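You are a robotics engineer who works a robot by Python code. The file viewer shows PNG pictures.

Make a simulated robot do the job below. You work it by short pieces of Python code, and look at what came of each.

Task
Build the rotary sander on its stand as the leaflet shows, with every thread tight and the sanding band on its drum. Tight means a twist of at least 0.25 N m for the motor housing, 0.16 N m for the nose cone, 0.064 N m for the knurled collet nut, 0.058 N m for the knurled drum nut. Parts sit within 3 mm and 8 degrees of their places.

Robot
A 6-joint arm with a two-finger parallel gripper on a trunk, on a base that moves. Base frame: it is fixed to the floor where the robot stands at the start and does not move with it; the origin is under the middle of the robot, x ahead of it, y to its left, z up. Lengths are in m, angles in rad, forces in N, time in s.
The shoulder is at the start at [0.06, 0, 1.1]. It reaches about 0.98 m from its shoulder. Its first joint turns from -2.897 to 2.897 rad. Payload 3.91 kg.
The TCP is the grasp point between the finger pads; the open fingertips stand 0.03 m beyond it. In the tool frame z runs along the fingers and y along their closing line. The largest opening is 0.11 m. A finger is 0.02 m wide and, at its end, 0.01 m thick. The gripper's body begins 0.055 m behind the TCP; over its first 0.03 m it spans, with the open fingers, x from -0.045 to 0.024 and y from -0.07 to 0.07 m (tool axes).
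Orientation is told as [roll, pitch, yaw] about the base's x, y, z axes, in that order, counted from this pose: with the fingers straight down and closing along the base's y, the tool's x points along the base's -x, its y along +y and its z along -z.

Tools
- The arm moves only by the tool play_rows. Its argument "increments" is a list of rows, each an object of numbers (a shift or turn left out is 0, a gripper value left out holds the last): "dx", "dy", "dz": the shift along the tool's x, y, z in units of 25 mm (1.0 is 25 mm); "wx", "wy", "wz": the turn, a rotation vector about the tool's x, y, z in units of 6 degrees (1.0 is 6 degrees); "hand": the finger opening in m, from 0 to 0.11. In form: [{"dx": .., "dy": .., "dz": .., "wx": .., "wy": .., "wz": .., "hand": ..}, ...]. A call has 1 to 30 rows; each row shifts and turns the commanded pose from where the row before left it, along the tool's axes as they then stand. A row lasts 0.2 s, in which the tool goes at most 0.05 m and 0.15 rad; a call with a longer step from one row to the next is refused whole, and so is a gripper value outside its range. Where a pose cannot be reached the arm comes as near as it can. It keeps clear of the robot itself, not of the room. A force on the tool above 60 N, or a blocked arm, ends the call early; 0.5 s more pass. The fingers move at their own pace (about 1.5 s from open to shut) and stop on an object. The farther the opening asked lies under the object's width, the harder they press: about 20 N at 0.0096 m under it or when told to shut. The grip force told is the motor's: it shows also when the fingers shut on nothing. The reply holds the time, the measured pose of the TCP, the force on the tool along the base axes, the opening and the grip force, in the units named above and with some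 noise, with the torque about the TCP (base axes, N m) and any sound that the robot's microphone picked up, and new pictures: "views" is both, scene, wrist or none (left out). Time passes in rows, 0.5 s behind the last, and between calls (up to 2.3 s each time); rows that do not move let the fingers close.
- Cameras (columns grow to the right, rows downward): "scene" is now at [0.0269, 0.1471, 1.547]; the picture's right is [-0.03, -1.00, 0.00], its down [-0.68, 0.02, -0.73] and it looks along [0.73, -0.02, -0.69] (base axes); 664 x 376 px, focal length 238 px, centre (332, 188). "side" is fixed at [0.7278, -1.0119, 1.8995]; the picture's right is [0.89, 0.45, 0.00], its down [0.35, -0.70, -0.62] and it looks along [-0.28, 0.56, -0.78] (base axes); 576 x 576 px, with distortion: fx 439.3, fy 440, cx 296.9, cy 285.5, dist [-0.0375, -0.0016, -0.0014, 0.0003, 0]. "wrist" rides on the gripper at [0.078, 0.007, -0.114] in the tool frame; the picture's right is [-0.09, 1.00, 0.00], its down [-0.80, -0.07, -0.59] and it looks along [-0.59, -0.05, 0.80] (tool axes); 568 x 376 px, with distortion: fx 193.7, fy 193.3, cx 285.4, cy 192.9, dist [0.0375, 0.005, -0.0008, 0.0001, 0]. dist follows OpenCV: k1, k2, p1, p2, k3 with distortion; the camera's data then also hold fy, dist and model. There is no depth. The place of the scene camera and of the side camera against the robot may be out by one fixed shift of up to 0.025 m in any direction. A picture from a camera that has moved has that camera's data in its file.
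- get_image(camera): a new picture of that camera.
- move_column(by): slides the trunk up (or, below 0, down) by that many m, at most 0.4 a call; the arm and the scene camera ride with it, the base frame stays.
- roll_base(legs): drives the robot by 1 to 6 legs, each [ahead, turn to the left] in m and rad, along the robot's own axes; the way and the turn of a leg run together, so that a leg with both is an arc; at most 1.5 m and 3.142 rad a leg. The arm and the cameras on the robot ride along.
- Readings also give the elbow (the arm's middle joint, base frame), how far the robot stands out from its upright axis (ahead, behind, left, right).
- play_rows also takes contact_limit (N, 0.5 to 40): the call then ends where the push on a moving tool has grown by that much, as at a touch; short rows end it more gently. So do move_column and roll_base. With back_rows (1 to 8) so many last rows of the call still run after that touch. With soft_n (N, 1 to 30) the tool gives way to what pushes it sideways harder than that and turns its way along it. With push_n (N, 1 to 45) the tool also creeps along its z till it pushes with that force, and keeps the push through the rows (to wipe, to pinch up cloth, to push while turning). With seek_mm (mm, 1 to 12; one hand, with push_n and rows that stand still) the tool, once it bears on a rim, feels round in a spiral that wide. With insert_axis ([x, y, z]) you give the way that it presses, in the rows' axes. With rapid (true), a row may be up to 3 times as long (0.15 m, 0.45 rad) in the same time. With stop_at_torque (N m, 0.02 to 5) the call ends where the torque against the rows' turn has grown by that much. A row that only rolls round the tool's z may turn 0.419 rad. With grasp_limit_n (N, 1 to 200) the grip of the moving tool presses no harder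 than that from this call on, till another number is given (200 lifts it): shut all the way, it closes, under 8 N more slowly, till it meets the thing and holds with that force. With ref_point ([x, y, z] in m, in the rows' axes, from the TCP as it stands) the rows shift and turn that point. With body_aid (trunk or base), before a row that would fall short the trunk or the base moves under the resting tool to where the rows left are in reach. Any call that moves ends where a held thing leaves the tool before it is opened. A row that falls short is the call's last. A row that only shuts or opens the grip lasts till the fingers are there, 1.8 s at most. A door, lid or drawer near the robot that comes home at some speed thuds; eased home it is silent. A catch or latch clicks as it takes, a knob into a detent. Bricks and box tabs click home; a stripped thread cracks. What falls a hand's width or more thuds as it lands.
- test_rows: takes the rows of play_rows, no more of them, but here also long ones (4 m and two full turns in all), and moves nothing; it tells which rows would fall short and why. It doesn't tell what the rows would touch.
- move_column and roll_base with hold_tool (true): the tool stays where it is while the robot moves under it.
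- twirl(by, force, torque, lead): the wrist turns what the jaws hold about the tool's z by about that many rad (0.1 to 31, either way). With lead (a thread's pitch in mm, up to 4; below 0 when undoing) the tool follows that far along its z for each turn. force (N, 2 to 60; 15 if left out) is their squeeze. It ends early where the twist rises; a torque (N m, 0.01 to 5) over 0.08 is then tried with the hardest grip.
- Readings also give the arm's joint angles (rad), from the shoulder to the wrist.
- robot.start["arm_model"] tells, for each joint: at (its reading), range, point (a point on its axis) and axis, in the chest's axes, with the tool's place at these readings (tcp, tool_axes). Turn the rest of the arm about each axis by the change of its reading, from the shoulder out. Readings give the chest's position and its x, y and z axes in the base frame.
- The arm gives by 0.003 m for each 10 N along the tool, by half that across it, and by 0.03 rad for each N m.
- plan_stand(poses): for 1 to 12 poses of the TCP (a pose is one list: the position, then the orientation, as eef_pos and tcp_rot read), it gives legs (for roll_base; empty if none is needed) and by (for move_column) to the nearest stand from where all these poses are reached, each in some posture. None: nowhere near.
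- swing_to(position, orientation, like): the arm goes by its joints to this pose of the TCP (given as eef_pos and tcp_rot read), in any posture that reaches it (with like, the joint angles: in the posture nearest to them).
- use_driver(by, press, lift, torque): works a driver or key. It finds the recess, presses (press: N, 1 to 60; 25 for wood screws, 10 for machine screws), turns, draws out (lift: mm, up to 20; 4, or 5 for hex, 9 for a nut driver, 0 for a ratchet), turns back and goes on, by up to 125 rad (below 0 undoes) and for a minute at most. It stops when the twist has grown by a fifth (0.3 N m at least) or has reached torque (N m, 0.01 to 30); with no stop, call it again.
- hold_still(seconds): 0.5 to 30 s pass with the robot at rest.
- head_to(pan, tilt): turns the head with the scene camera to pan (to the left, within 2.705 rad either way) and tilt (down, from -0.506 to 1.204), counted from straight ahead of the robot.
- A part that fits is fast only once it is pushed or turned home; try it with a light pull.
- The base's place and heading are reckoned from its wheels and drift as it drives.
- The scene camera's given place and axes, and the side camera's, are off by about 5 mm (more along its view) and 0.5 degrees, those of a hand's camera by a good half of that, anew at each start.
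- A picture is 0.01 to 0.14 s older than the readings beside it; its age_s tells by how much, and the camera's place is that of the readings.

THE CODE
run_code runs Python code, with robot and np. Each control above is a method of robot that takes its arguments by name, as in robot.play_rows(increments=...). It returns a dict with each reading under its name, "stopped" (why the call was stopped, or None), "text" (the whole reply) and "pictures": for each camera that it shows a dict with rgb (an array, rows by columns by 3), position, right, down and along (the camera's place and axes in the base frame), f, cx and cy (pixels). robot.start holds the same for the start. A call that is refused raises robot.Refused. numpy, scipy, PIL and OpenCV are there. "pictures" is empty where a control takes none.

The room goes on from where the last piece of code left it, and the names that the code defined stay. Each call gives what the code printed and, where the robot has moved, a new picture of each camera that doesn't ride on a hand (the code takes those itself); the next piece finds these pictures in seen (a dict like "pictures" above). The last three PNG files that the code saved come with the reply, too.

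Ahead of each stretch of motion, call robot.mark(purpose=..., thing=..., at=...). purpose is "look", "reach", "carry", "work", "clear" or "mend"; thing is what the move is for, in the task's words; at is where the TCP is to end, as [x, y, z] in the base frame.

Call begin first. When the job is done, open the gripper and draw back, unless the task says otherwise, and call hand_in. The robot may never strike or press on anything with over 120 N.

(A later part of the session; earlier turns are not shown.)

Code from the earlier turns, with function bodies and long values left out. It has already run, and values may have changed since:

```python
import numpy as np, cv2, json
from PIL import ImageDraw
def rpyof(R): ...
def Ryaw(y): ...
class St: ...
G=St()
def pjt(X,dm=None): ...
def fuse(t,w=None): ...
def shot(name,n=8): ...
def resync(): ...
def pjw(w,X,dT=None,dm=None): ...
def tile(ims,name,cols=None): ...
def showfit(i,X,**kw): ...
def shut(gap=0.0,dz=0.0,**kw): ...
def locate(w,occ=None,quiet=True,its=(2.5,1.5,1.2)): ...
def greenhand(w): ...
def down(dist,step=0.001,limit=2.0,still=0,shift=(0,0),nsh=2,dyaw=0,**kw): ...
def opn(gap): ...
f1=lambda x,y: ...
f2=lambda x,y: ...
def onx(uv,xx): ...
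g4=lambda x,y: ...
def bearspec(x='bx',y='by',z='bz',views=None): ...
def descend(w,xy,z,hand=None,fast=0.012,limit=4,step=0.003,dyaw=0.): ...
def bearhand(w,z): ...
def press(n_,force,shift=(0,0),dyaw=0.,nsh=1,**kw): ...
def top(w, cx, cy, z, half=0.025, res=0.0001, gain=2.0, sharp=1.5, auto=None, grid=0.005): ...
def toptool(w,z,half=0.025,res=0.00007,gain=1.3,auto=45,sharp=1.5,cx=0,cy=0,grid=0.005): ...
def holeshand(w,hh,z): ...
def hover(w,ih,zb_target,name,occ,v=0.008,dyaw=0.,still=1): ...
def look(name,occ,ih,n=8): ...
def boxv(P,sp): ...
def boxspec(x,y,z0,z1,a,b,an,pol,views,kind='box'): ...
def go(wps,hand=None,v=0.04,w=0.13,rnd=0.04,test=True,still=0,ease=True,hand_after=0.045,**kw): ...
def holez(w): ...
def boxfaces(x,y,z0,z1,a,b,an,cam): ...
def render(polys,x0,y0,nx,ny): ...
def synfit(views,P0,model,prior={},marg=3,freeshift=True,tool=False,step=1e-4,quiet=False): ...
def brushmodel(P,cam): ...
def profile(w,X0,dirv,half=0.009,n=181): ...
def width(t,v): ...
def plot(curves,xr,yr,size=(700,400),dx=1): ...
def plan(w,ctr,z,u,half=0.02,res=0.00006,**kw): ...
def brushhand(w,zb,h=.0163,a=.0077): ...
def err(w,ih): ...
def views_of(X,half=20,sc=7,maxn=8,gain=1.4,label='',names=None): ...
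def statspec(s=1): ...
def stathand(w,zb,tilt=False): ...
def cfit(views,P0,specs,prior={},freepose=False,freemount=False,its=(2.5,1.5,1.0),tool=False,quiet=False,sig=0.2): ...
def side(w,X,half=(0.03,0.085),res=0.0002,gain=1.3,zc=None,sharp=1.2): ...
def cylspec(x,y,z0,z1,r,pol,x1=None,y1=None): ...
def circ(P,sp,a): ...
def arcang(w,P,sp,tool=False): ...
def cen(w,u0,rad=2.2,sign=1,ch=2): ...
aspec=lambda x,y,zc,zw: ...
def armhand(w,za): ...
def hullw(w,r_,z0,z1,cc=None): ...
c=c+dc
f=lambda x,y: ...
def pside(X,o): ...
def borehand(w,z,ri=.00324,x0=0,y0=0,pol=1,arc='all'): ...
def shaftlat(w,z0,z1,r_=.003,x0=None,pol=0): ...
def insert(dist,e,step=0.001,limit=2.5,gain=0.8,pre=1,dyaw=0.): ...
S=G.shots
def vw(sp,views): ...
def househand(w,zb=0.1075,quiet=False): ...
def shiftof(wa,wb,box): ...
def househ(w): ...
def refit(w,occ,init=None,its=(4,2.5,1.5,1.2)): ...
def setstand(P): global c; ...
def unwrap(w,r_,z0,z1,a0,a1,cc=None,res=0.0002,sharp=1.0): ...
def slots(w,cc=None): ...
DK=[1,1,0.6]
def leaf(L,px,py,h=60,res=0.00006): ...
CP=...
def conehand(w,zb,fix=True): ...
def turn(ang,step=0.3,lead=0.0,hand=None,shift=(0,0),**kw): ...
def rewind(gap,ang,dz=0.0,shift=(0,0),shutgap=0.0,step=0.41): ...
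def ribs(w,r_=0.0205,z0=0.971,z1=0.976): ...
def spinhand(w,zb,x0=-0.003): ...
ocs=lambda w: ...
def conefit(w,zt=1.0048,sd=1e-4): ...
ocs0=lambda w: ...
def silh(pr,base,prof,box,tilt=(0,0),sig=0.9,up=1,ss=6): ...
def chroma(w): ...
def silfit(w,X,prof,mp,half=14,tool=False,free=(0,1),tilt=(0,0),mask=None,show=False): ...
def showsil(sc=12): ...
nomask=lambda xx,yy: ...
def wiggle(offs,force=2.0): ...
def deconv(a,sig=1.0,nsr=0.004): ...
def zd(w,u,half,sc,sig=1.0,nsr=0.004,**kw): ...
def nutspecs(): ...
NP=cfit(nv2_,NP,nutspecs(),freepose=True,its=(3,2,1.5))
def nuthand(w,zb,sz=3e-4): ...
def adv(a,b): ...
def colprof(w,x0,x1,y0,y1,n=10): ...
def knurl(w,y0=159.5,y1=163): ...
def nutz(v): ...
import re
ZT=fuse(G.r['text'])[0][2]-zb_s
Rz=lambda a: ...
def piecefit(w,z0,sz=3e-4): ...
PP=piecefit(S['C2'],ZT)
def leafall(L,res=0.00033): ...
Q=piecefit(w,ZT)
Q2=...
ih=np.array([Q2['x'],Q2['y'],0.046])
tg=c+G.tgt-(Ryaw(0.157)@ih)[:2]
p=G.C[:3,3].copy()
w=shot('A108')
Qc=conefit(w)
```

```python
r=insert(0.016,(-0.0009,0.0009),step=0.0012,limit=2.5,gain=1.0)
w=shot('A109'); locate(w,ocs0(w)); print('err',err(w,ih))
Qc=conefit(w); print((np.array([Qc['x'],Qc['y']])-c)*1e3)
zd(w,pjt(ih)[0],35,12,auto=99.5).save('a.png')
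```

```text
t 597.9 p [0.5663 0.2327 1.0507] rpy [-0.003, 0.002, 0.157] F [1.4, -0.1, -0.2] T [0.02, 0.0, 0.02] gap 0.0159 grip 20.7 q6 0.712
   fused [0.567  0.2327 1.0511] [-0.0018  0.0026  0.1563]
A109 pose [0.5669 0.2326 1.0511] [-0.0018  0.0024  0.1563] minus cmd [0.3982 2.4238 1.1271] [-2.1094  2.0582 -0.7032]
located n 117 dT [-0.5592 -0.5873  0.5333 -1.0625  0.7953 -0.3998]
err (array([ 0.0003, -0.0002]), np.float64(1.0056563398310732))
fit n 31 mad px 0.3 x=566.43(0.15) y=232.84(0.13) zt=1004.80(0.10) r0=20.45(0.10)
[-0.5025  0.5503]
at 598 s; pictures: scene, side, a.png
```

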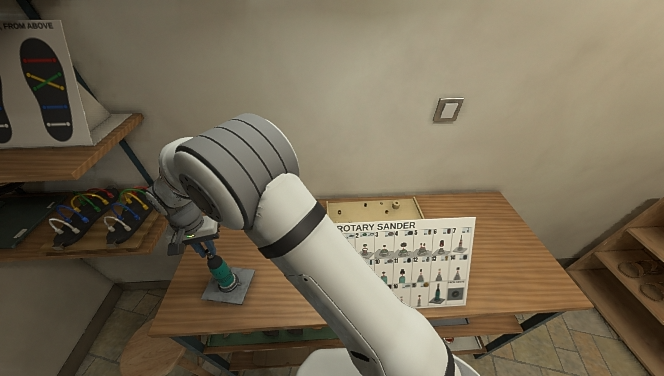

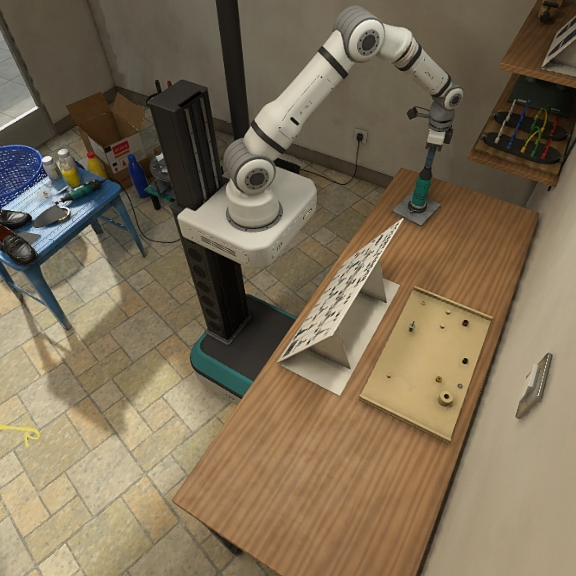

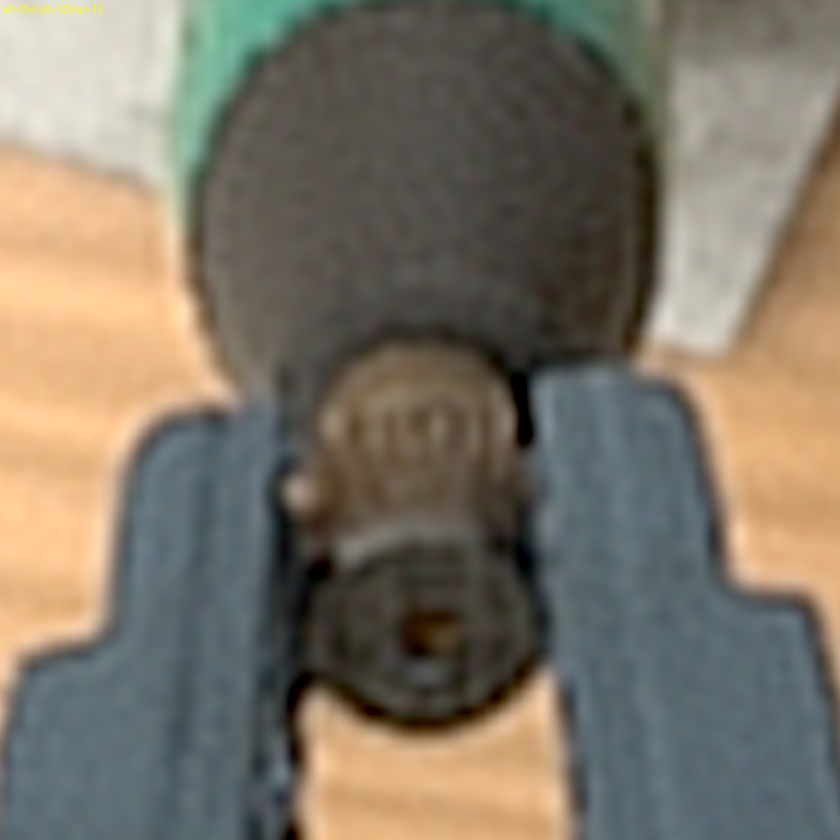

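```python
robot.mark(purpose='work',thing='spindle',at=[G.p[0],G.p[1],1.05])
r=press(6,7)
w=shot('A110'); locate(w,ocs0(w)); print('err',err(w,ih))
Q3=cfit([w],dict(x=Q2['x'],y=Q2['y'],zt=Q2['zt'],rt=NP['rt'],ri=0.0022),[('x','y','zt','rt','far',DK),('x','y','zt','ri','all',1)],prior=dict(zt=3e-4,rt=1e-4,ri=3e-4),tool=True,its=(3,2,1.5))
print(nutz(w))
```

```text
t 599.3 p [0.5664 0.2299 1.0501] rpy [0.0, 0.0, 0.157] F [-0.02, 0.07, 5.32] T [0.04, -0.01, -0.03] gap 0.0159 grip 20.1 q6 0.712
   fused [0.5666 0.2312 1.05  ] [0.0004 0.0006 0.1563]
A110 pose [0.5662 0.2311 1.05  ] [0.0008 0.0009 0.1561] minus cmd [-0.2783  0.8829  1.0965] [ 0.6728  1.0042 -0.881 ]
located n 116 dT [-0.1672  0.103   0.4933  0.0922  0.1852 -0.4745]
err (array([ 0.0001, -0.0009]), np.float64(1.0044640321815825))
fit n 26 mad px 0.157 x=-1.30(0.22) y=0.05(0.12) zt=16.86(0.30) rt=8.38(0.08) ri=2.14(0.10)
[1036.65, 1031.95]
at 599 s; pictures: scene, side
```

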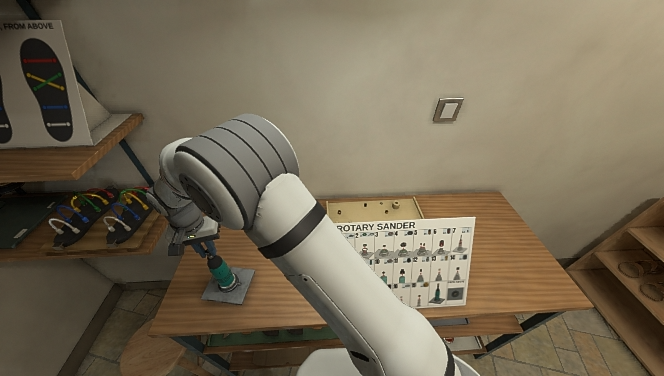

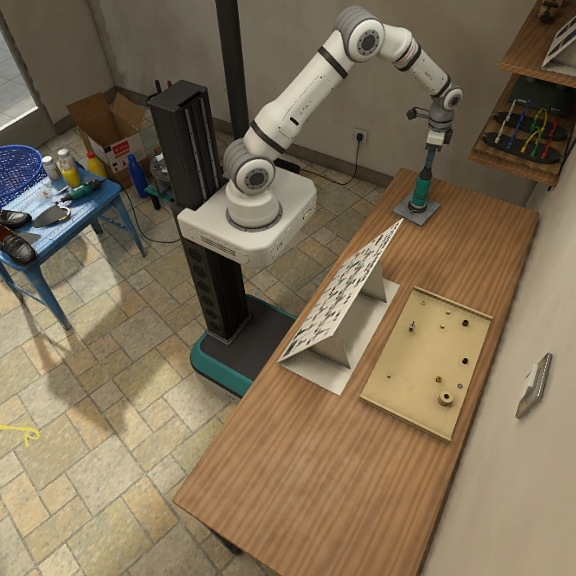

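```python
for i,t in enumerate(G.log):
    if re.search('snap|pop|click|crack',t):
        ls=[l for l in t.split('\n') if l.startswith(('time','eef_pos','wrist_force','mean force','finger_gap')) or re.search('snap|pop|click|crack|stopped',l)]
        print(i,' | '.join(ls))
print(len(G.log)); print(G.log[-1])
for k in ['A101','A102','A103','A104']:
    w_=S[k]; print(k,w_['T'][0],w_['T0'][0])
```

```text
134 time: 439.9 | eef_pos: [0.5678, 0.2286, 1.0479] | wrist_force: [-0.1, -0.5, 6.6] | mean force: [-0.12, -0.22, 5.82] | finger_gap: 0.009 | heard: snap
183 time: 560.0 | eef_pos: [0.5663, 0.2327, 1.0632] | wrist_force: [-0.6, 0.0, -0.4] | mean force: [0.32, -0.2, -0.43] | finger_gap: 0.0159 | heard: pop
203
time: 599.3
eef_pos: [0.5664, 0.2299, 1.0501]
tcp_rot: [0.0, 0.0, 0.157]
wrist_force: [-0.3, -0.7, 7.9]
mean force: [-0.02, 0.07, 5.32]
ft_torque: [0.04, -0.01, -0.03]
finger_gap: 0.0159
grip_force: 20.1
joint angles: [-0.942, 0.71, 0.0, 1.559, 0.0, 0.874, 0.712]
elbow: [0.3666, -0.0057, 1.4677]
joints allow a turn about the tool's z of: [2.269, -3.665]
trunk travel left (down, up): [-0.61, 0.0]
robot x, y, heading: [0.1195, -0.2194, -0.075]
stands out: [0.468, 0.26, 0.543, 0.263]
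chest position: [0.1199, -0.219, 1.1849]
chest axes: [[0.9973, -0.0741, 0.0002], [0.0741, 0.9973, 0.0003], [-0.0003, -0.0003, 1.0]]
head pan, tilt: [-0.028, 0.754]
A101 [0.5675 0.2336 1.0685] [0.5673 0.2335 1.0676]
A102 [0.5669 0.2327 1.0519] [0.5669 0.2327 1.0519]
A103 [0.5671 0.2332 1.0573] [0.5671 0.2332 1.0573]
A104 [0.5668 0.2323 1.0626] [0.5668 0.2323 1.0626]
at 599 s; pictures: none, as the robot has not moved
```

```python
r=press(6,9)
w=shot('A111'); locate(w,ocs0(w)); print('err',err(w,ih))
Q3=cfit([w],dict(x=Q2['x'],y=Q2['y'],zt=Q2['zt'],rt=NP['rt'],ri=0.0022),[('x','y','zt','rt','far',DK),('x','y','zt','ri','all',1)],prior=dict(zt=3e-4,rt=1e-4,ri=3e-4),tool=True,its=(3,2,1.5))
tile([zd(S[k],pjt(ih)[0],30,9,auto=99.5) for k in('A102','A111')],'a.png')
```

```text
t 600.7 p [0.5667 0.2303 1.0501] rpy [0.0, 0.0, 0.157] F [-0.13, -0.11, 8.2] T [0.02, -0.01, -0.01] gap 0.0159 grip 19.7 q6 0.712
   fused [0.567  0.2317 1.0504] [ 0.0012 -0.0003  0.1563]
A111 pose [0.5666 0.2315 1.0503] [ 0.0016 -0.      0.1561] minus cmd [0.1069 1.3402 0.9933] [ 1.5394  0.2117 -0.8888]
located n 116 dT [-0.2572 -0.002   0.2287 -0.1258  0.3164 -0.8096]
err (array([ 0.0004, -0.0005]), np.float64(1.004520787419982))
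fit n 26 mad px 0.198 x=-1.34(0.22) y=0.01(0.13) zt=16.86(0.30) rt=8.37(0.08) ri=2.13(0.11)
at 601 s; pictures: scene, side, a.png
```

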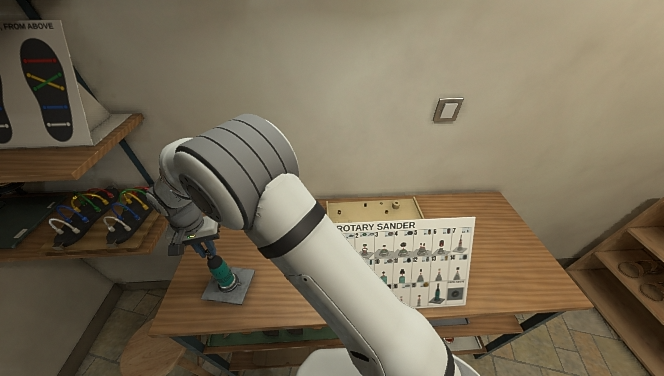

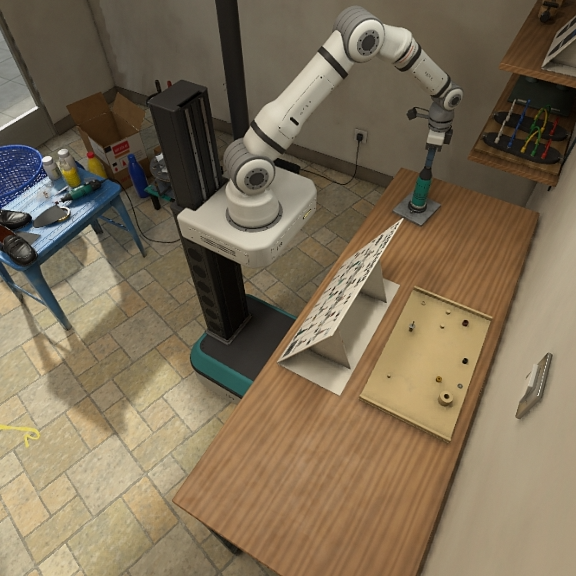

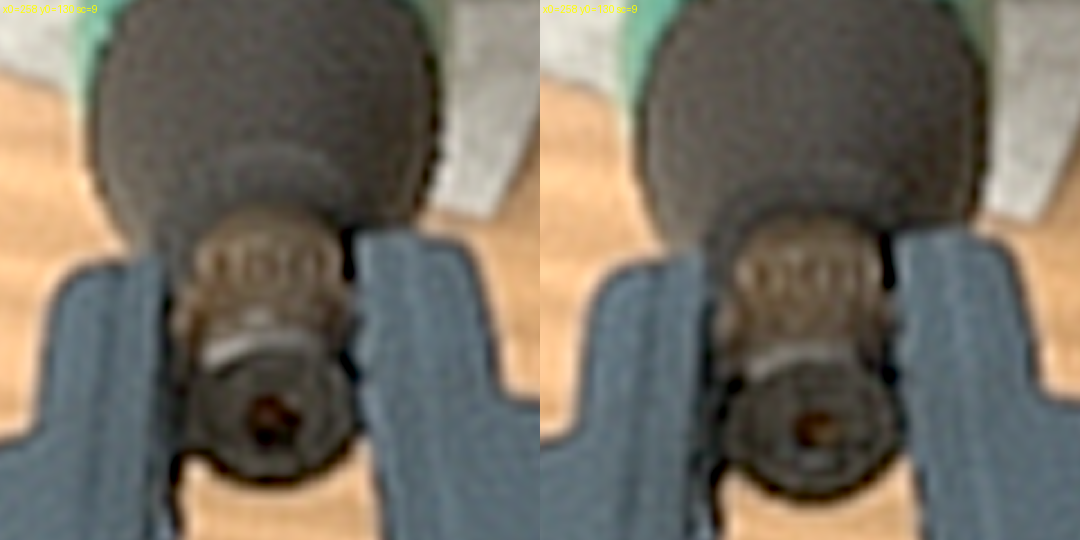

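```python
def lg(a,b):
    for i in range(a,min(b,len(G.log))):
        t=G.log[i]; p_,R_=fuse(t)
        ls=[l for l in t.split('\n') if l.startswith(('time','wrist_force','mean force','ft_torque','finger_gap')) or re.search('heard|stopped',l)]
        print(i,p_,round(rpyof(R_)[2],3),' | '.join(ls))
lg(130,138); print(); lg(168,205)
```

```text
130 [ 0.8069 -0.1475  0.8704] 1.512 time: 430.8 | wrist_force: [-0.3, 0.4, 1.0] | mean force: [-0.08, -0.21, 0.18] | ft_torque: [-0.03, -0.01, -0.01] | finger_gap: 0.009
131 [0.5655 0.2292 1.0616] 1.512 time: 434.6 | wrist_force: [-1.1, 0.4, -0.2] | ft_torque: [0.02, 0.0, -0.03] | finger_gap: 0.009
132 [0.5668 0.228  1.0577] 1.511 time: 435.7 | wrist_force: [-0.1, -1.2, -0.7] | ft_torque: [-0.02, 0.03, 0.0] | finger_gap: 0.009
133 [0.5677 0.2286 1.048 ] 1.511 time: 438.8 | wrist_force: [0.1, 0.1, 0.8] | ft_torque: [0.01, 0.02, -0.04] | finger_gap: 0.009 | stopped in row 13: the force on the tool changed by as much as was asked; the commanded pose now lies on the row's line, as far along as the tool got
134 [0.567  0.2284 1.0482] 1.511 time: 439.9 | wrist_force: [-0.1, -0.5, 6.6] | mean force: [-0.12, -0.22, 5.82] | ft_torque: [0.01, -0.01, -0.03] | finger_gap: 0.009 | heard: snap
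135 [0.5674 0.2289 1.047 ] 1.511 time: 440.6 | wrist_force: [-0.7, -0.1, -0.1] | ft_torque: [0.0, -0.02, 0.02] | finger_gap: 0.0201
136 [ 0.7095 -0.1653  0.8811] 1.512 time: 444.4 | wrist_force: [0.0, -0.4, 0.5] | ft_torque: [-0.01, 0.01, 0.02] | finger_gap: 0.0161
137 [ 0.7095 -0.1628  0.8666] 1.512 time: 446.0 | wrist_force: [0.3, 0.6, 0.4] | ft_torque: [0.02, -0.01, -0.04] | finger_gap: 0.0161

168 [0.5676 0.2322 1.0448] -1.918 time: 532.5 | wrist_force: [0.7, -0.3, 10.5] | mean force: [0.09, 0.19, 9.37] | ft_torque: [-0.02, -0.01, 0.0] | finger_gap: 0.0167
169 [0.5671 0.2313 1.0433] -1.918 time: 533.4 | wrist_force: [0.0, 0.0, 0.6] | ft_torque: [0.01, -0.03, -0.01] | finger_gap: 0.024
170 [0.5663 0.2311 1.0699] -1.918 time: 535.1 | wrist_force: [-0.4, 0.1, -0.1] | ft_torque: [-0.03, 0.01, 0.01] | finger_gap: 0.0041
171 [0.5672 0.2312 1.0661] -1.918 time: 537.1 | wrist_force: [-0.7, -0.5, 1.3] | ft_torque: [-0.01, 0.01, -0.01] | finger_gap: 0.0041 | stopped in row 8: the force on the tool changed by as much as was asked; the commanded pose now lies on the row's line, as far along as the tool got
172 [0.5662 0.2319 1.0649] -1.918 time: 539.0 | wrist_force: [0.2, 0.6, 20.5] | mean force: [-0.21, 0.01, 17.11] | ft_torque: [-0.03, 0.05, 0.03] | finger_gap: 0.0041
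173 [0.5677 0.2316 1.0646] -1.918 time: 540.8 | wrist_force: [-0.4, -1.0, 36.3] | mean force: [-0.25, -0.39, 33.14] | ft_torque: [-0.07, 0.05, 0.02] | finger_gap: 0.0041
174 [0.5674 0.2317 1.065 ] -1.918 time: 542.6 | wrist_force: [0.1, 0.5, 2.3] | mean force: [-0.22, -0.06, 6.21] | ft_torque: [-0.03, 0.02, -0.01] | finger_gap: 0.0041
175 [0.5683 0.2323 1.0683] 0.489 time: 544.5 | wrist_force: [-0.1, -0.4, -0.6] | ft_torque: [-0.01, 0.01, 0.02] | finger_gap: 0.0087
176 [0.5684 0.2317 1.0655] 0.484 time: 546.4 | wrist_force: [-0.1, -0.9, 1.5] | ft_torque: [0.01, -0.03, -0.01] | finger_gap: 0.0087 | stopped in row 7: the force on the tool changed by as much as was asked; the commanded pose now lies on the row's line, as far along as the tool got
177 [0.5673 0.2329 1.0654] 0.484 time: 548.1 | wrist_force: [-1.2, 0.1, 34.2] | mean force: [-0.37, -0.41, 27.2] | ft_torque: [-0.09, 0.05, -0.02] | finger_gap: 0.0087
178 [0.5696 0.2335 1.0651] 0.158 time: 552.1 | wrist_force: [0.8, 0.3, 3.4] | ft_torque: [0.04, 0.0, 0.02] | finger_gap: 0.0087 | stopped in row 10: the torque grew by the amount asked; the commanded pose is now the measured one
179 [0.5675 0.2333 1.0677] 0.158 time: 553.4 | wrist_force: [0.5, -0.9, -0.2] | ft_torque: [0.01, -0.02, 0.02] | finger_gap: 0.0257
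180 [0.5671 0.2325 1.0507] 0.158 time: 555.0 | wrist_force: [-0.8, 0.2, 0.7] | ft_torque: [0.03, 0.02, 0.0] | finger_gap: 0.0257
181 [0.5671 0.2328 1.0521] 0.158 time: 555.8 | wrist_force: [0.4, -0.1, -0.1] | mean force: [0.05, 0.09, 0.02] | ft_torque: [0.02, -0.01, 0.01] | finger_gap: 0.0159
182 [0.5674 0.233  1.0572] 0.158 time: 558.3 | wrist_force: [-0.3, -0.3, -3.0] | ft_torque: [-0.01, -0.01, -0.01] | finger_gap: 0.0159 | stopped in row 10: the force on the tool changed by as much as was asked; the commanded pose now lies on the row's line, as far along as the tool got
183 [0.567  0.2322 1.0627] 0.159 time: 560.0 | wrist_force: [-0.6, 0.0, -0.4] | mean force: [0.32, -0.2, -0.43] | ft_torque: [0.0, 0.0, 0.0] | finger_gap: 0.0159 | heard: pop
184 [0.7043 0.1307 0.881 ] 0.158 time: 562.5 | wrist_force: [0.1, 0.1, -1.5] | ft_torque: [-0.01, -0.01, -0.03] | finger_gap: 0.0159
185 [0.7053 0.1305 0.8669] 0.158 time: 565.2 | wrist_force: [-0.7, 0.6, -0.3] | ft_torque: [-0.04, 0.02, -0.06] | finger_gap: 0.0159
186 [0.7053 0.1302 0.8651] 0.158 time: 566.5 | wrist_force: [-0.6, 0.8, 1.3] | ft_torque: [0.01, 0.05, 0.02] | finger_gap: 0.0159 | stopped in row 4: the force on the tool changed by as much as was asked; the commanded pose now lies on the row's line, as far along as the tool got
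187 [0.7058 0.1305 0.8649] 0.158 time: 567.2 | wrist_force: [0.7, 0.1, 0.0] | mean force: [0.05, 0.09, 0.08] | ft_torque: [0.0, 0.0, 0.0] | finger_gap: 0.0262
188 [0.5661 0.2325 1.0598] 0.159 time: 569.7 | wrist_force: [-0.4, 0.1, -0.9] | ft_torque: [-0.03, 0.03, -0.01] | finger_gap: 0.0
189 [0.5659 0.2353 1.0448] 0.16 time: 573.2 | wrist_force: [0.4, -0.8, 2.2] | ft_torque: [-0.05, -0.01, 0.04] | finger_gap: 0.0 | stopped in row 15: the force on the tool changed by as much as was asked; the commanded pose now lies on the row's line, as far along as the tool got
190 [0.5664 0.2355 1.0454] 0.159 time: 574.8 | wrist_force: [0.6, 0.2, 14.9] | mean force: [-0.21, 0.18, 12.78] | ft_torque: [-0.05, 0.04, 0.02] | finger_gap: 0.0
191 [0.567  0.2319 1.0445] -2.923 time: 577.3 | wrist_force: [-0.5, -0.4, -0.3] | ft_torque: [0.02, -0.02, -0.01] | finger_gap: 0.0146
192 [0.5674 0.2333 1.0378] -2.929 time: 578.4 | wrist_force: [-0.1, -0.7, -0.6] | ft_torque: [0.0, -0.03, -0.01] | finger_gap: 0.0146
193 [0.5674 0.2337 1.0378] -2.93 time: 579.2 | wrist_force: [-0.3, 0.2, 0.6] | mean force: [-0.03, 0.05, 0.31] | ft_torque: [-0.03, 0.0, 0.02] | finger_gap: 0.0052
194 [0.5675 0.2336 1.038 ] -2.929 time: 580.5 | wrist_force: [0.6, 0.0, 6.6] | mean force: [-0.11, -0.05, 6.51] | ft_torque: [-0.02, -0.04, 0.01] | finger_gap: 0.0052
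195 [0.5677 0.2332 1.0349] -1.846 time: 584.6 | wrist_force: [-1.7, 0.6, 4.9] | ft_torque: [0.04, 0.05, 0.06] | finger_gap: 0.0051
196 [0.5676 0.2338 1.0369] -1.84 time: 585.7 | wrist_force: [-0.7, 0.5, -0.5] | ft_torque: [0.0, -0.02, 0.04] | finger_gap: 0.0163
197 [0.7065 0.1307 0.8853] 0.159 time: 589.4 | wrist_force: [0.5, 0.0, -0.6] | ft_torque: [-0.02, 0.0, 0.01] | finger_gap: 0.0272
198 [0.7049 0.1312 0.8649] 0.156 time: 591.1 | wrist_force: [-0.6, 0.0, -0.8] | ft_torque: [-0.04, 0.02, -0.01] | finger_gap: 0.0272
199 [0.7053 0.1316 0.8651] 0.156 time: 591.9 | wrist_force: [1.1, -0.1, 0.4] | mean force: [0.01, 0.0, 0.02] | ft_torque: [0.04, -0.03, -0.01] | finger_gap: 0.0159
200 [0.5655 0.2339 1.0674] 0.156 time: 594.7 | wrist_force: [-0.3, -0.7, 0.2] | ft_torque: [-0.01, 0.0, 0.01] | finger_gap: 0.0159
201 [0.567  0.2327 1.0511] 0.156 time: 597.9 | wrist_force: [1.4, -0.1, -0.2] | ft_torque: [0.02, 0.0, 0.02] | finger_gap: 0.0159
202 [0.5666 0.2312 1.05  ] 0.156 time: 599.3 | wrist_force: [-0.3, -0.7, 7.9] | mean force: [-0.02, 0.07, 5.32] | ft_torque: [0.04, -0.01, -0.03] | finger_gap: 0.0159
203 [0.567  0.2317 1.0504] 0.156 time: 600.7 | wrist_force: [-0.6, -0.1, 8.3] | mean force: [-0.13, -0.11, 8.2] | ft_torque: [0.02, -0.01, -0.01] | finger_gap: 0.0159
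at 601 s; pictures: none, as the robot has not moved
```

```python
ims=[]
cand=[k for k in S if k[0]=='A' and k[1:].isdigit() and int(k[1:])>=70]
for k in cand:
    w_=S[k]; print(k,np.round(w_['T'][0],4),round(rpyof(w_['T'][1])[2],2),w_['gap'],re.search(r'time: ([\d.]+)',w_['text']).group(1),end=' || ')
for k in ['A105','A106','A107']:
    w_=S[k]
    a=np.linspace(0,6.283,24,endpoint=False)
    pts=list(pjw(w_,np.c_[c[0]+0.003*np.cos(a),c[1]+0.003*np.sin(a),np.full(24,1.0145)]))+list(pjw(w_,np.c_[c[0]+0.0105*np.cos(a),c[1]+0.0105*np.sin(a),np.full(24,1.0048)]))
    ims.append(zd(w_,pjw(w_,[c[0],c[1],1.008])[0],22,10,auto=97,pts=pts))
tile(ims,'a.png')
```

```text
A70 [0.5656 0.2291 1.0623] 1.51 0.009 434.6 || A71 [0.5668 0.2283 1.0584] 1.51 0.009 435.7 || A72 [0.5673 0.2288 1.0493] 1.51 0.009 438.8 || A73 [0.5672 0.2291 1.0494] 1.51 0.009 439.9 || A74 [0.5674 0.2289 1.0484] 1.51 0.0201 440.6 || A75 [0.5679 0.2328 1.0728] 1.51 0.0077 450.9 || A76 [0.5671 0.2327 1.0679] 1.51 0.0077 452.4 || A77 [0.5661 0.2332 1.0663] 1.51 0.0077 453.7 || A78 [0.5673 0.2324 1.0664] 1.51 0.0077 455.2 || A79 [0.5669 0.2331 1.0661] 1.51 0.0077 456.7 || A80 [0.5669 0.234  1.0648] 1.51 0.0077 458.5 || A81 [0.5671 0.2342 1.0577] 1.51 0.0077 461.1 || A82 [0.567  0.2342 1.0589] 1.51 0.0229 461.9 || A83 [0.5668 0.2313 1.0708] -2.68 0.0167 474.1 || A84 [0.5673 0.2318 1.0543] -2.68 0.0167 478.7 || A85 [0.5677 0.2323 1.0534] -1.9 0.0167 483.0 || A86 [0.5679 0.2322 1.0531] -1.91 0.0161 491.7 || A87 [0.568  0.2327 1.0511] -1.91 0.0163 500.2 || A88 [0.5683 0.2317 1.0503] -1.91 0.0165 509.1 || A89 [0.5678 0.2325 1.0495] -1.91 0.0165 517.5 || A90 [0.5682 0.2324 1.0494] -2.02 0.0165 518.3 || A91 [0.5681 0.2319 1.0502] -1.92 0.0161 527.0 || A92 [0.5682 0.2321 1.0503] -1.92 0.0161 528.4 || A93 [0.5684 0.2324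 1.0524] -1.92 0.0161 529.8 || A94 [0.5677 0.2324 1.0461] -1.92 0.0167 532.5 || A95 [0.5672 0.2312 1.0659] -1.92 0.0041 537.1 || A96 [0.5666 0.232  1.0649] -1.92 0.0041 539.0 || A97 [0.5675 0.2319 1.0648] -1.92 0.0041 540.8 || A98 [0.5674 0.2319 1.065 ] -1.92 0.0041 542.6 || A99 [0.5673 0.2331 1.065 ] 0.48 0.0087 548.1 || A100 [0.5695 0.2337 1.0651] 0.16 0.0087 552.1 || A101 [0.5675 0.2336 1.0685] 0.16 0.0257 553.4 || A102 [0.5669 0.2327 1.0519] 0.16 0.0159 555.8 || A103 [0.5671 0.2332 1.0573] 0.16 0.0159 558.3 || A104 [0.5668 0.2323 1.0626] 0.16 0.0159 560.0 || A105 [0.5658 0.2326 1.0603] 0.16 0.0 569.7 || A106 [0.5666 0.232  1.0455] -2.92 0.0146 577.3 || A107 [0.5678 0.2333 1.0383] -1.84 0.0163 585.7 || A108 [0.5648 0.2334 1.0676] 0.16 0.0159 594.7 || A109 [0.5663 0.232  1.0517] 0.16 0.0159 597.9 || A110 [0.566  0.2312 1.0505] 0.16 0.0159 599.3 || A111 [0.5663 0.2315 1.0505] 0.16 0.0159 600.7 ||
at 601 s; pictures: a.png
```

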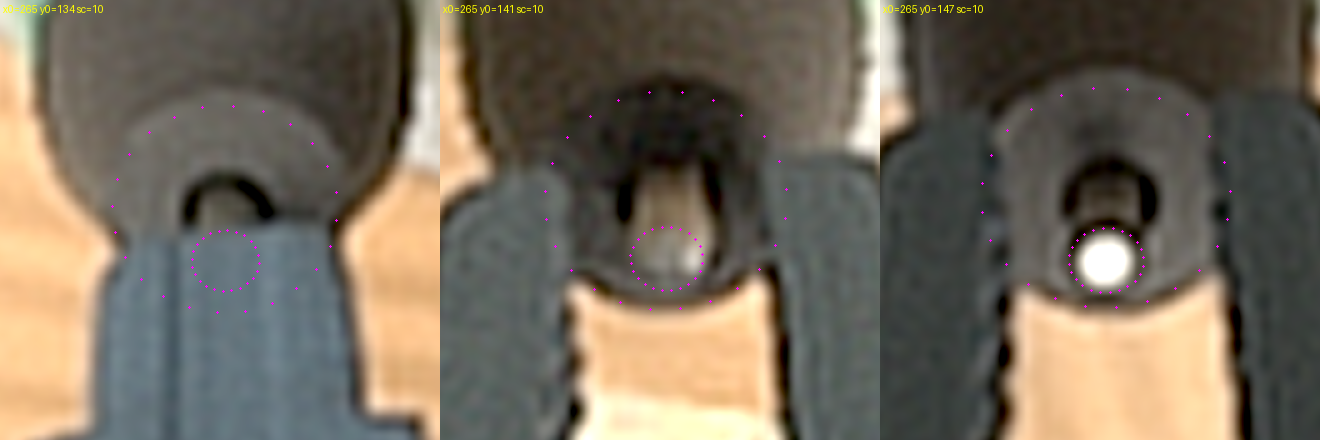

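```python
for k in [f'A{i}' for i in range(58,75)]:
    w_=S[k]; print(k,np.round(w_['T'][0],4),np.round((w_['T'][0]-w_['T0'][0])*1e3,2),round(rpyof(w_['T'][1])[2],2),w_['gap'],re.search(r'time: ([\d.]+)',w_['text']).group(1))
for k in ['A105','A106','A107']:
    w_=S[k]; print(k,np.round((w_['T'][0]-w_['T0'][0])*1e3,2))
print(CP)
def tipim(k,sc=10):
    w_=S[k]; cc=c
    a=np.linspace(0,6.283,24,endpoint=False)
    pts=list(pjw(w_,np.c_[cc[0]+0.003*np.cos(a),cc[1]+0.003*np.sin(a),np.full(24,1.0145)]))+list(pjw(w_,np.c_[cc[0]+CP['rt']*np.cos(a),cc[1]+CP['rt']*np.sin(a),np.full(24,1.0048)]))
    im=zd(w_,pjw(w_,[cc[0],cc[1],1.008])[0],20,sc,auto=97,pts=pts); ImageDraw.Draw(im).text((3,20),k,fill='yellow'); return im
tile([tipim(k) for k in ['A67','A68','A69','A70','A74','A107']],'a.png',3)
```

```text
A58 [0.5665 0.2315 1.0528] [-0.12  0.31  0.68] 1.7 0.0174 373.1
A59 [0.5667 0.233  1.0393] [-0.06  0.22  0.95] 1.7 0.0174 376.5
A60 [0.5669 0.2328 1.0032] [ 0.18 -0.12  0.65] 1.7 0.0174 381.2
A61 [0.5672 0.2328 1.004 ] [0.05 0.17 0.36] 1.7 0.0462 381.8
A62 [0.5655 0.2332 1.0514] [0.51 0.31 1.1 ] -2.68 0.0402 394.7
A63 [0.5679 0.2311 1.0135] [ 0.29 -0.09  0.45] -2.68 0.0402 398.0
A64 [0.5675 0.232  1.0048] [ 0.31 -0.26  0.63] -2.68 0.0402 400.6
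A65 [0.5674 0.2329 1.0043] [0.64 0.17 1.52] -1.9 0.0402 405.0
A66 [0.5674 0.2327 1.0019] [0.06 0.13 1.57] -1.9 0.0398 414.6
A67 [0.567  0.2326 1.0007] [-0.06  0.48  0.61] 2.24 0.0395 421.3
A68 [0.5668 0.2323 1.001 ] [0. 0. 0.] 2.1 0.0395 423.4
A69 [0.5672 0.2328 1.0006] [0.15 0.13 0.16] 2.08 0.0498 424.1
A70 [0.5656 0.2291 1.0623] [0.49 0.21 0.99] 1.51 0.009 434.6
A71 [0.5668 0.2283 1.0584] [0.14 0.29 0.69] 1.51 0.009 435.7
A72 [0.5673 0.2288 1.0493] [-0.07  0.    1.39] 1.51 0.009 438.8
A73 [0.5672 0.2291 1.0494] [0.33 0.36 1.3 ] 1.51 0.009 439.9
A74 [0.5674 0.2289 1.0484] [0.06 0.13 1.26] 1.51 0.0201 440.6
A105 [-0.03 -0.09  0.42]
A106 [-0.2   0.22  1.05]
A107 [ 0.2  -0.32  1.54]
{'x': np.float64(0.6887189668926191), 'y': np.float64(-0.4131766469692391), 'zt': np.float64(0.8648500617147964), 'ri': np.float64(0.004337910278978031), 'rt': np.float64(0.01161611351830981), 'r0': np.float64(0.020400714200367424), 'z1': 0.836}
at 601 s; pictures: a.png
```

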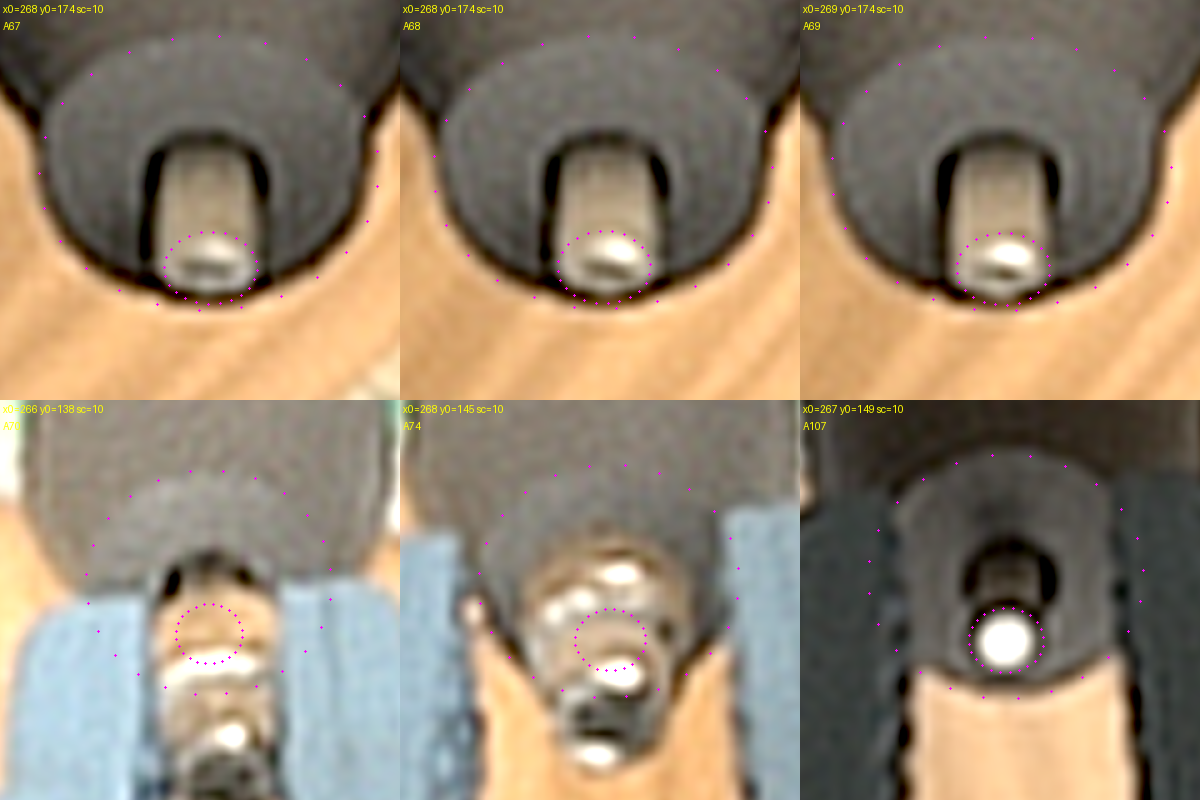

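```python
def prof(k):
    v=S[k]; v2=dict(v); v2['rgbf']=deconv(v['rgbf'],1.0,0.004)
    u0=pjw(v,[c[0],c[1],1.0048])[0]
    return v2,u0
ims=[]
for k in ['A101','A102','A103','A109','A110','A111']:
    v=S[k]; im=side(v,[c[0],c[1],1.02],half=(0.016,0.036),res=0.00008,gain=1.2,sharp=2.5); ImageDraw.Draw(im).text((60,5),k,fill='yellow'); ims.append(im.crop((60,0,340,900)))
tile(ims,'a.png')
for i,t in enumerate(G.log):
    m=re.search(r'mean force: \[(.*?)\]',t); g=float(re.search(r'finger_gap: ([-\d.]+)',t).group(1))
    if m and 55<i<100: print(i,np.round(fuse(t)[0],3),m.group(1),g,end=' || ')
```

```text
57 [ 0.859 -0.514  0.869] 0.26, 0.09, 0.16 0.0067 || 61 [0.556 0.2   0.916] 0.07, -0.74, 0.85 0.0109 || 65 [ 0.791 -0.466  0.888] -0.04, -0.35, 0.33 0.0379 || 69 [0.551 0.21  0.94 ] 0.31, -0.07, -0.29 0.0465 || 72 [ 0.849 -0.44   0.961] 0.08, 0.09, 0.03 0.0058 || 74 [0.553 0.21  1.084] -0.18, 0.41, -2.08 0.0058 || 75 [0.554 0.209 1.041] -0.07, 0.24, -1.61 0.0058 || 77 [0.553 0.21  0.999] 0.17, 0.07, -0.21 0.0185 || 80 [ 0.729 -0.479  0.86 ] -0.31, -0.01, 0.3 0.0361 || 82 [0.553 0.21  1.048] 0.23, 0.04, 0.05 0.0361 || 86 [0.552 0.208 0.977] -0.3, -0.36, 6.52 0.0361 || 96 [0.553 0.209 0.968] -0.17, 0.19, -0.15 0.071 || 97 [0.537 0.218 0.97 ] -0.71, -0.08, 0.56 0.0 || 98 [0.538 0.218 0.971] -0.02, -0.33, 0.05 0.0675 ||
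at 601 s; pictures: a.png
```

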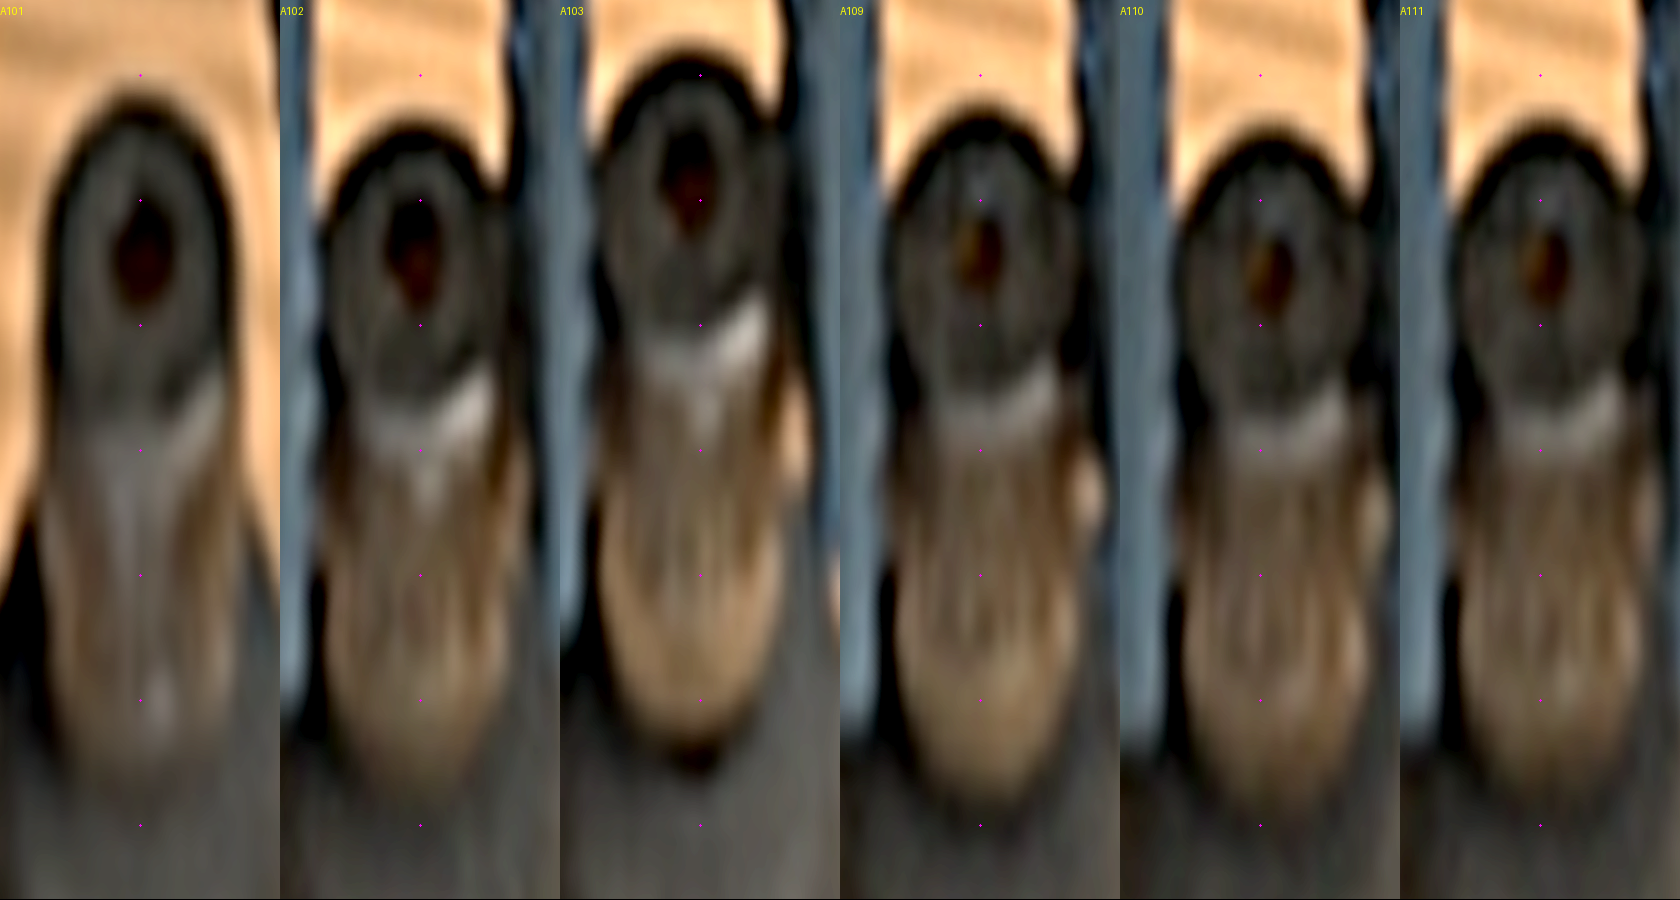

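```python
robot.mark(purpose='work',thing='spindle',at=[G.p[0],G.p[1],1.053])
r=down(-0.0058,step=0.0015,limit=14,still=5)
w=shot('A112'); locate(w,ocs0(w)); print('err',err(w,ih))
```

```text
t 602.7 p [0.5654 0.2308 1.0514] rpy [0.0, 0.0, 0.157] F [0.05, 0.26, -0.74] T [-0.01, 0.0, -0.02] gap 0.0159 grip 20.2 q6 0.712
   fused [0.5665 0.2319 1.0519] [ 0.0018 -0.0009  0.1563]
A112 pose [0.5661 0.2318 1.0519] [ 0.0018 -0.0007  0.156 ] minus cmd [-0.3931  1.6227 -3.2121] [ 1.8788 -0.4299 -0.9961]
located n 116 dT [-0.1703 -0.5595  0.1188 -1.0204  0.2302 -0.22  ]
err (array([ 0.    , -0.0008]), np.float64(1.006006187873688))
at 603 s; pictures: scene, side
```

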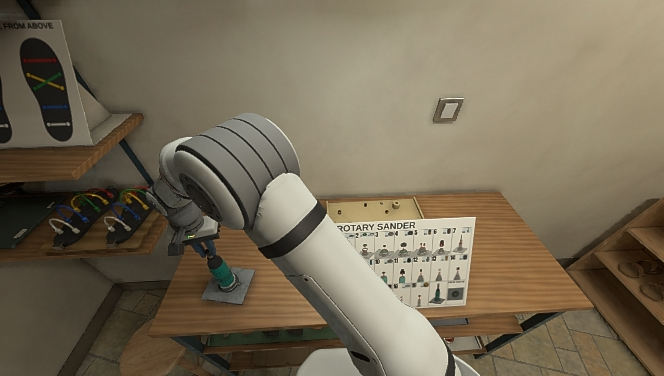

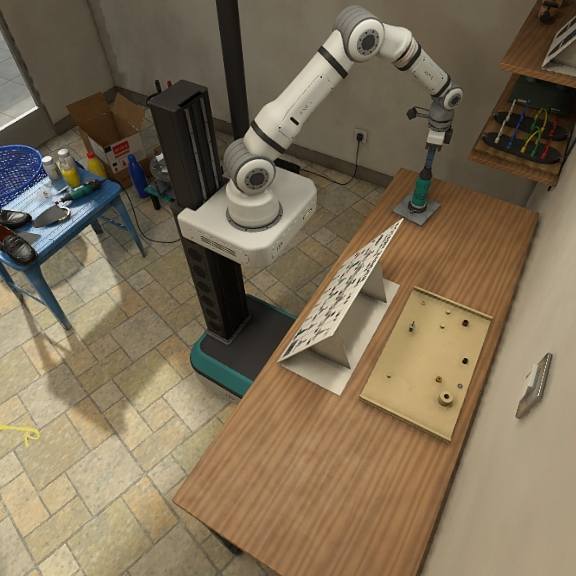

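```python
resync(); G.C[:3,:3]=Ryaw(0.157); G.C[:2,3]=S['A112']['C'][:2,3]; G.C[2,3]-=0.001
r=down(-0.0022,step=0.0011,limit=4,still=6)
w=shot('A113'); locate(w,ocs0(w)); print('err',err(w,ih))
```

```text
t 604.5 p [0.5662 0.2317 1.0534] rpy [0.0, 0.0, 0.157] F [0.13, -0.13, -0.36] T [-0.01, 0.02, -0.02] gap 0.0159 grip 20.0 q6 0.712
   fused [0.5666 0.232  1.0536] [0.0006 0.0004 0.1563]
A113 pose [0.5663 0.232  1.0537] [0.0009 0.0005 0.1564] minus cmd [-0.1997  1.8391  0.5622] [ 0.7613  0.6354 -0.6239]
located n 116 dT [-0.0989 -0.3778  0.4213 -0.7449  0.0322 -0.7124]
err (array([ 0.0003, -0.0004]), np.float64(1.0081268303420945))
at 605 s; pictures: scene, side
```

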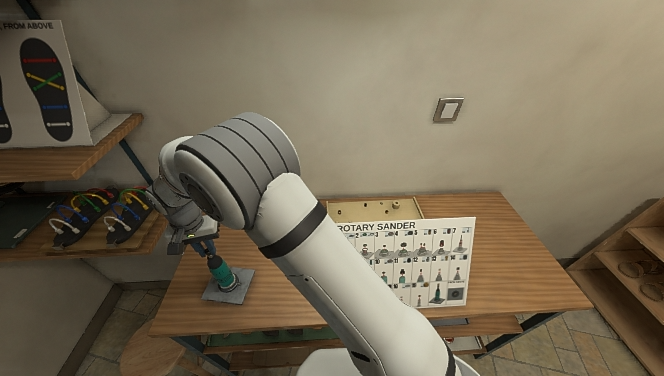

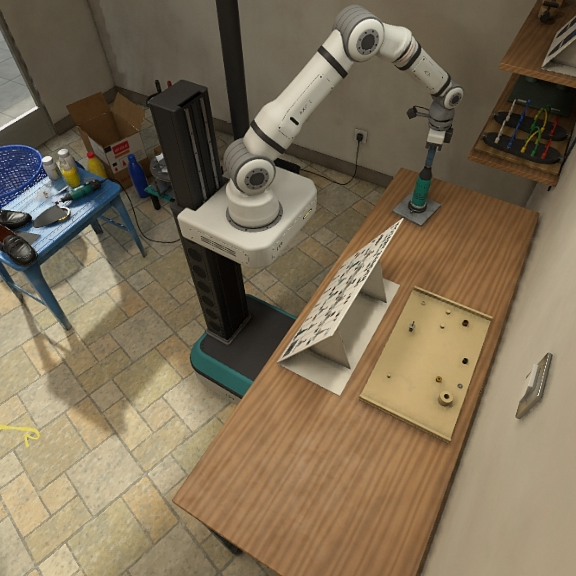

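```python
robot.mark(purpose='work',thing='spindle',at=[G.p[0],G.p[1],1.05])
r=down(0.006,step=0.0008,limit=2.0)
w=shot('A114'); locate(w,ocs0(w)); print('err',err(w,ih))
r=turn(0.25,step=0.025,push_n=12)
w=shot('A115'); locate(w,ocs0(w)); print('err',err(w,ih))
Q3=cfit([w],dict(x=Q2['x'],y=Q2['y'],zt=Q2['zt'],rt=NP['rt'],ri=0.0022),[('x','y','zt','rt','far',DK),('x','y','zt','ri','all',1)],prior=dict(zt=3e-4,rt=1e-4,ri=3e-4),tool=True,its=(3,2,1.5))
```

```text
t 606.5 p [0.5658 0.2321 1.0504] rpy [0.0, 0.0, 0.157] F [-0.6, -0.2, 1.3] T [0.01, -0.01, 0.02] gap 0.0159 grip 20.1 q6 0.712
   >> stopped in row 7: the force on the tool changed by as much as was asked; the commanded pose now lies on the row's line, as far along as the tool got
   fused [0.5666 0.2324 1.0503] [ 0.001  -0.0001  0.1563]
A114 pose [0.5664 0.2325 1.0503] [ 0.0009 -0.0003  0.1564] minus cmd [-0.0809  2.2842  0.4829] [ 0.9164 -0.1321 -0.5687]
located n 117 dT [-0.1404 -0.4601  0.5286 -0.7723  0.1865 -0.3561]
err (array([ 0.0004, -0.0001]), np.float64(1.0048606251581484))
t 609.1 p [0.5656 0.2315 1.0488] rpy [0.002, -0.007, -0.096] F [0.0, -0.6, 10.4] T [0.01, -0.05, 0.02] gap 0.0159 grip 19.6 q6 0.967
   fused [0.5654 0.2314 1.0486] [ 0.0023 -0.0047 -0.0956]
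A115 pose [0.565  0.2314 1.0489] [ 0.0023 -0.0045 -0.0956] minus cmd [-1.4921  1.2595  0.7775] [ 1.8822 -4.6845 -2.5932]
located n 123 dT [ 0.1149 -0.0047  0.8679 -0.0121 -0.2863  0.3125]
err (array([-0.0005, -0.0009]), np.float64(1.0037631601318713))
fit n 29 mad px 0.228 x=-1.91(0.24) y=0.03(0.10) zt=16.91(0.30) rt=8.27(0.09) ri=2.69(0.10)
at 609 s; pictures: scene, side
```

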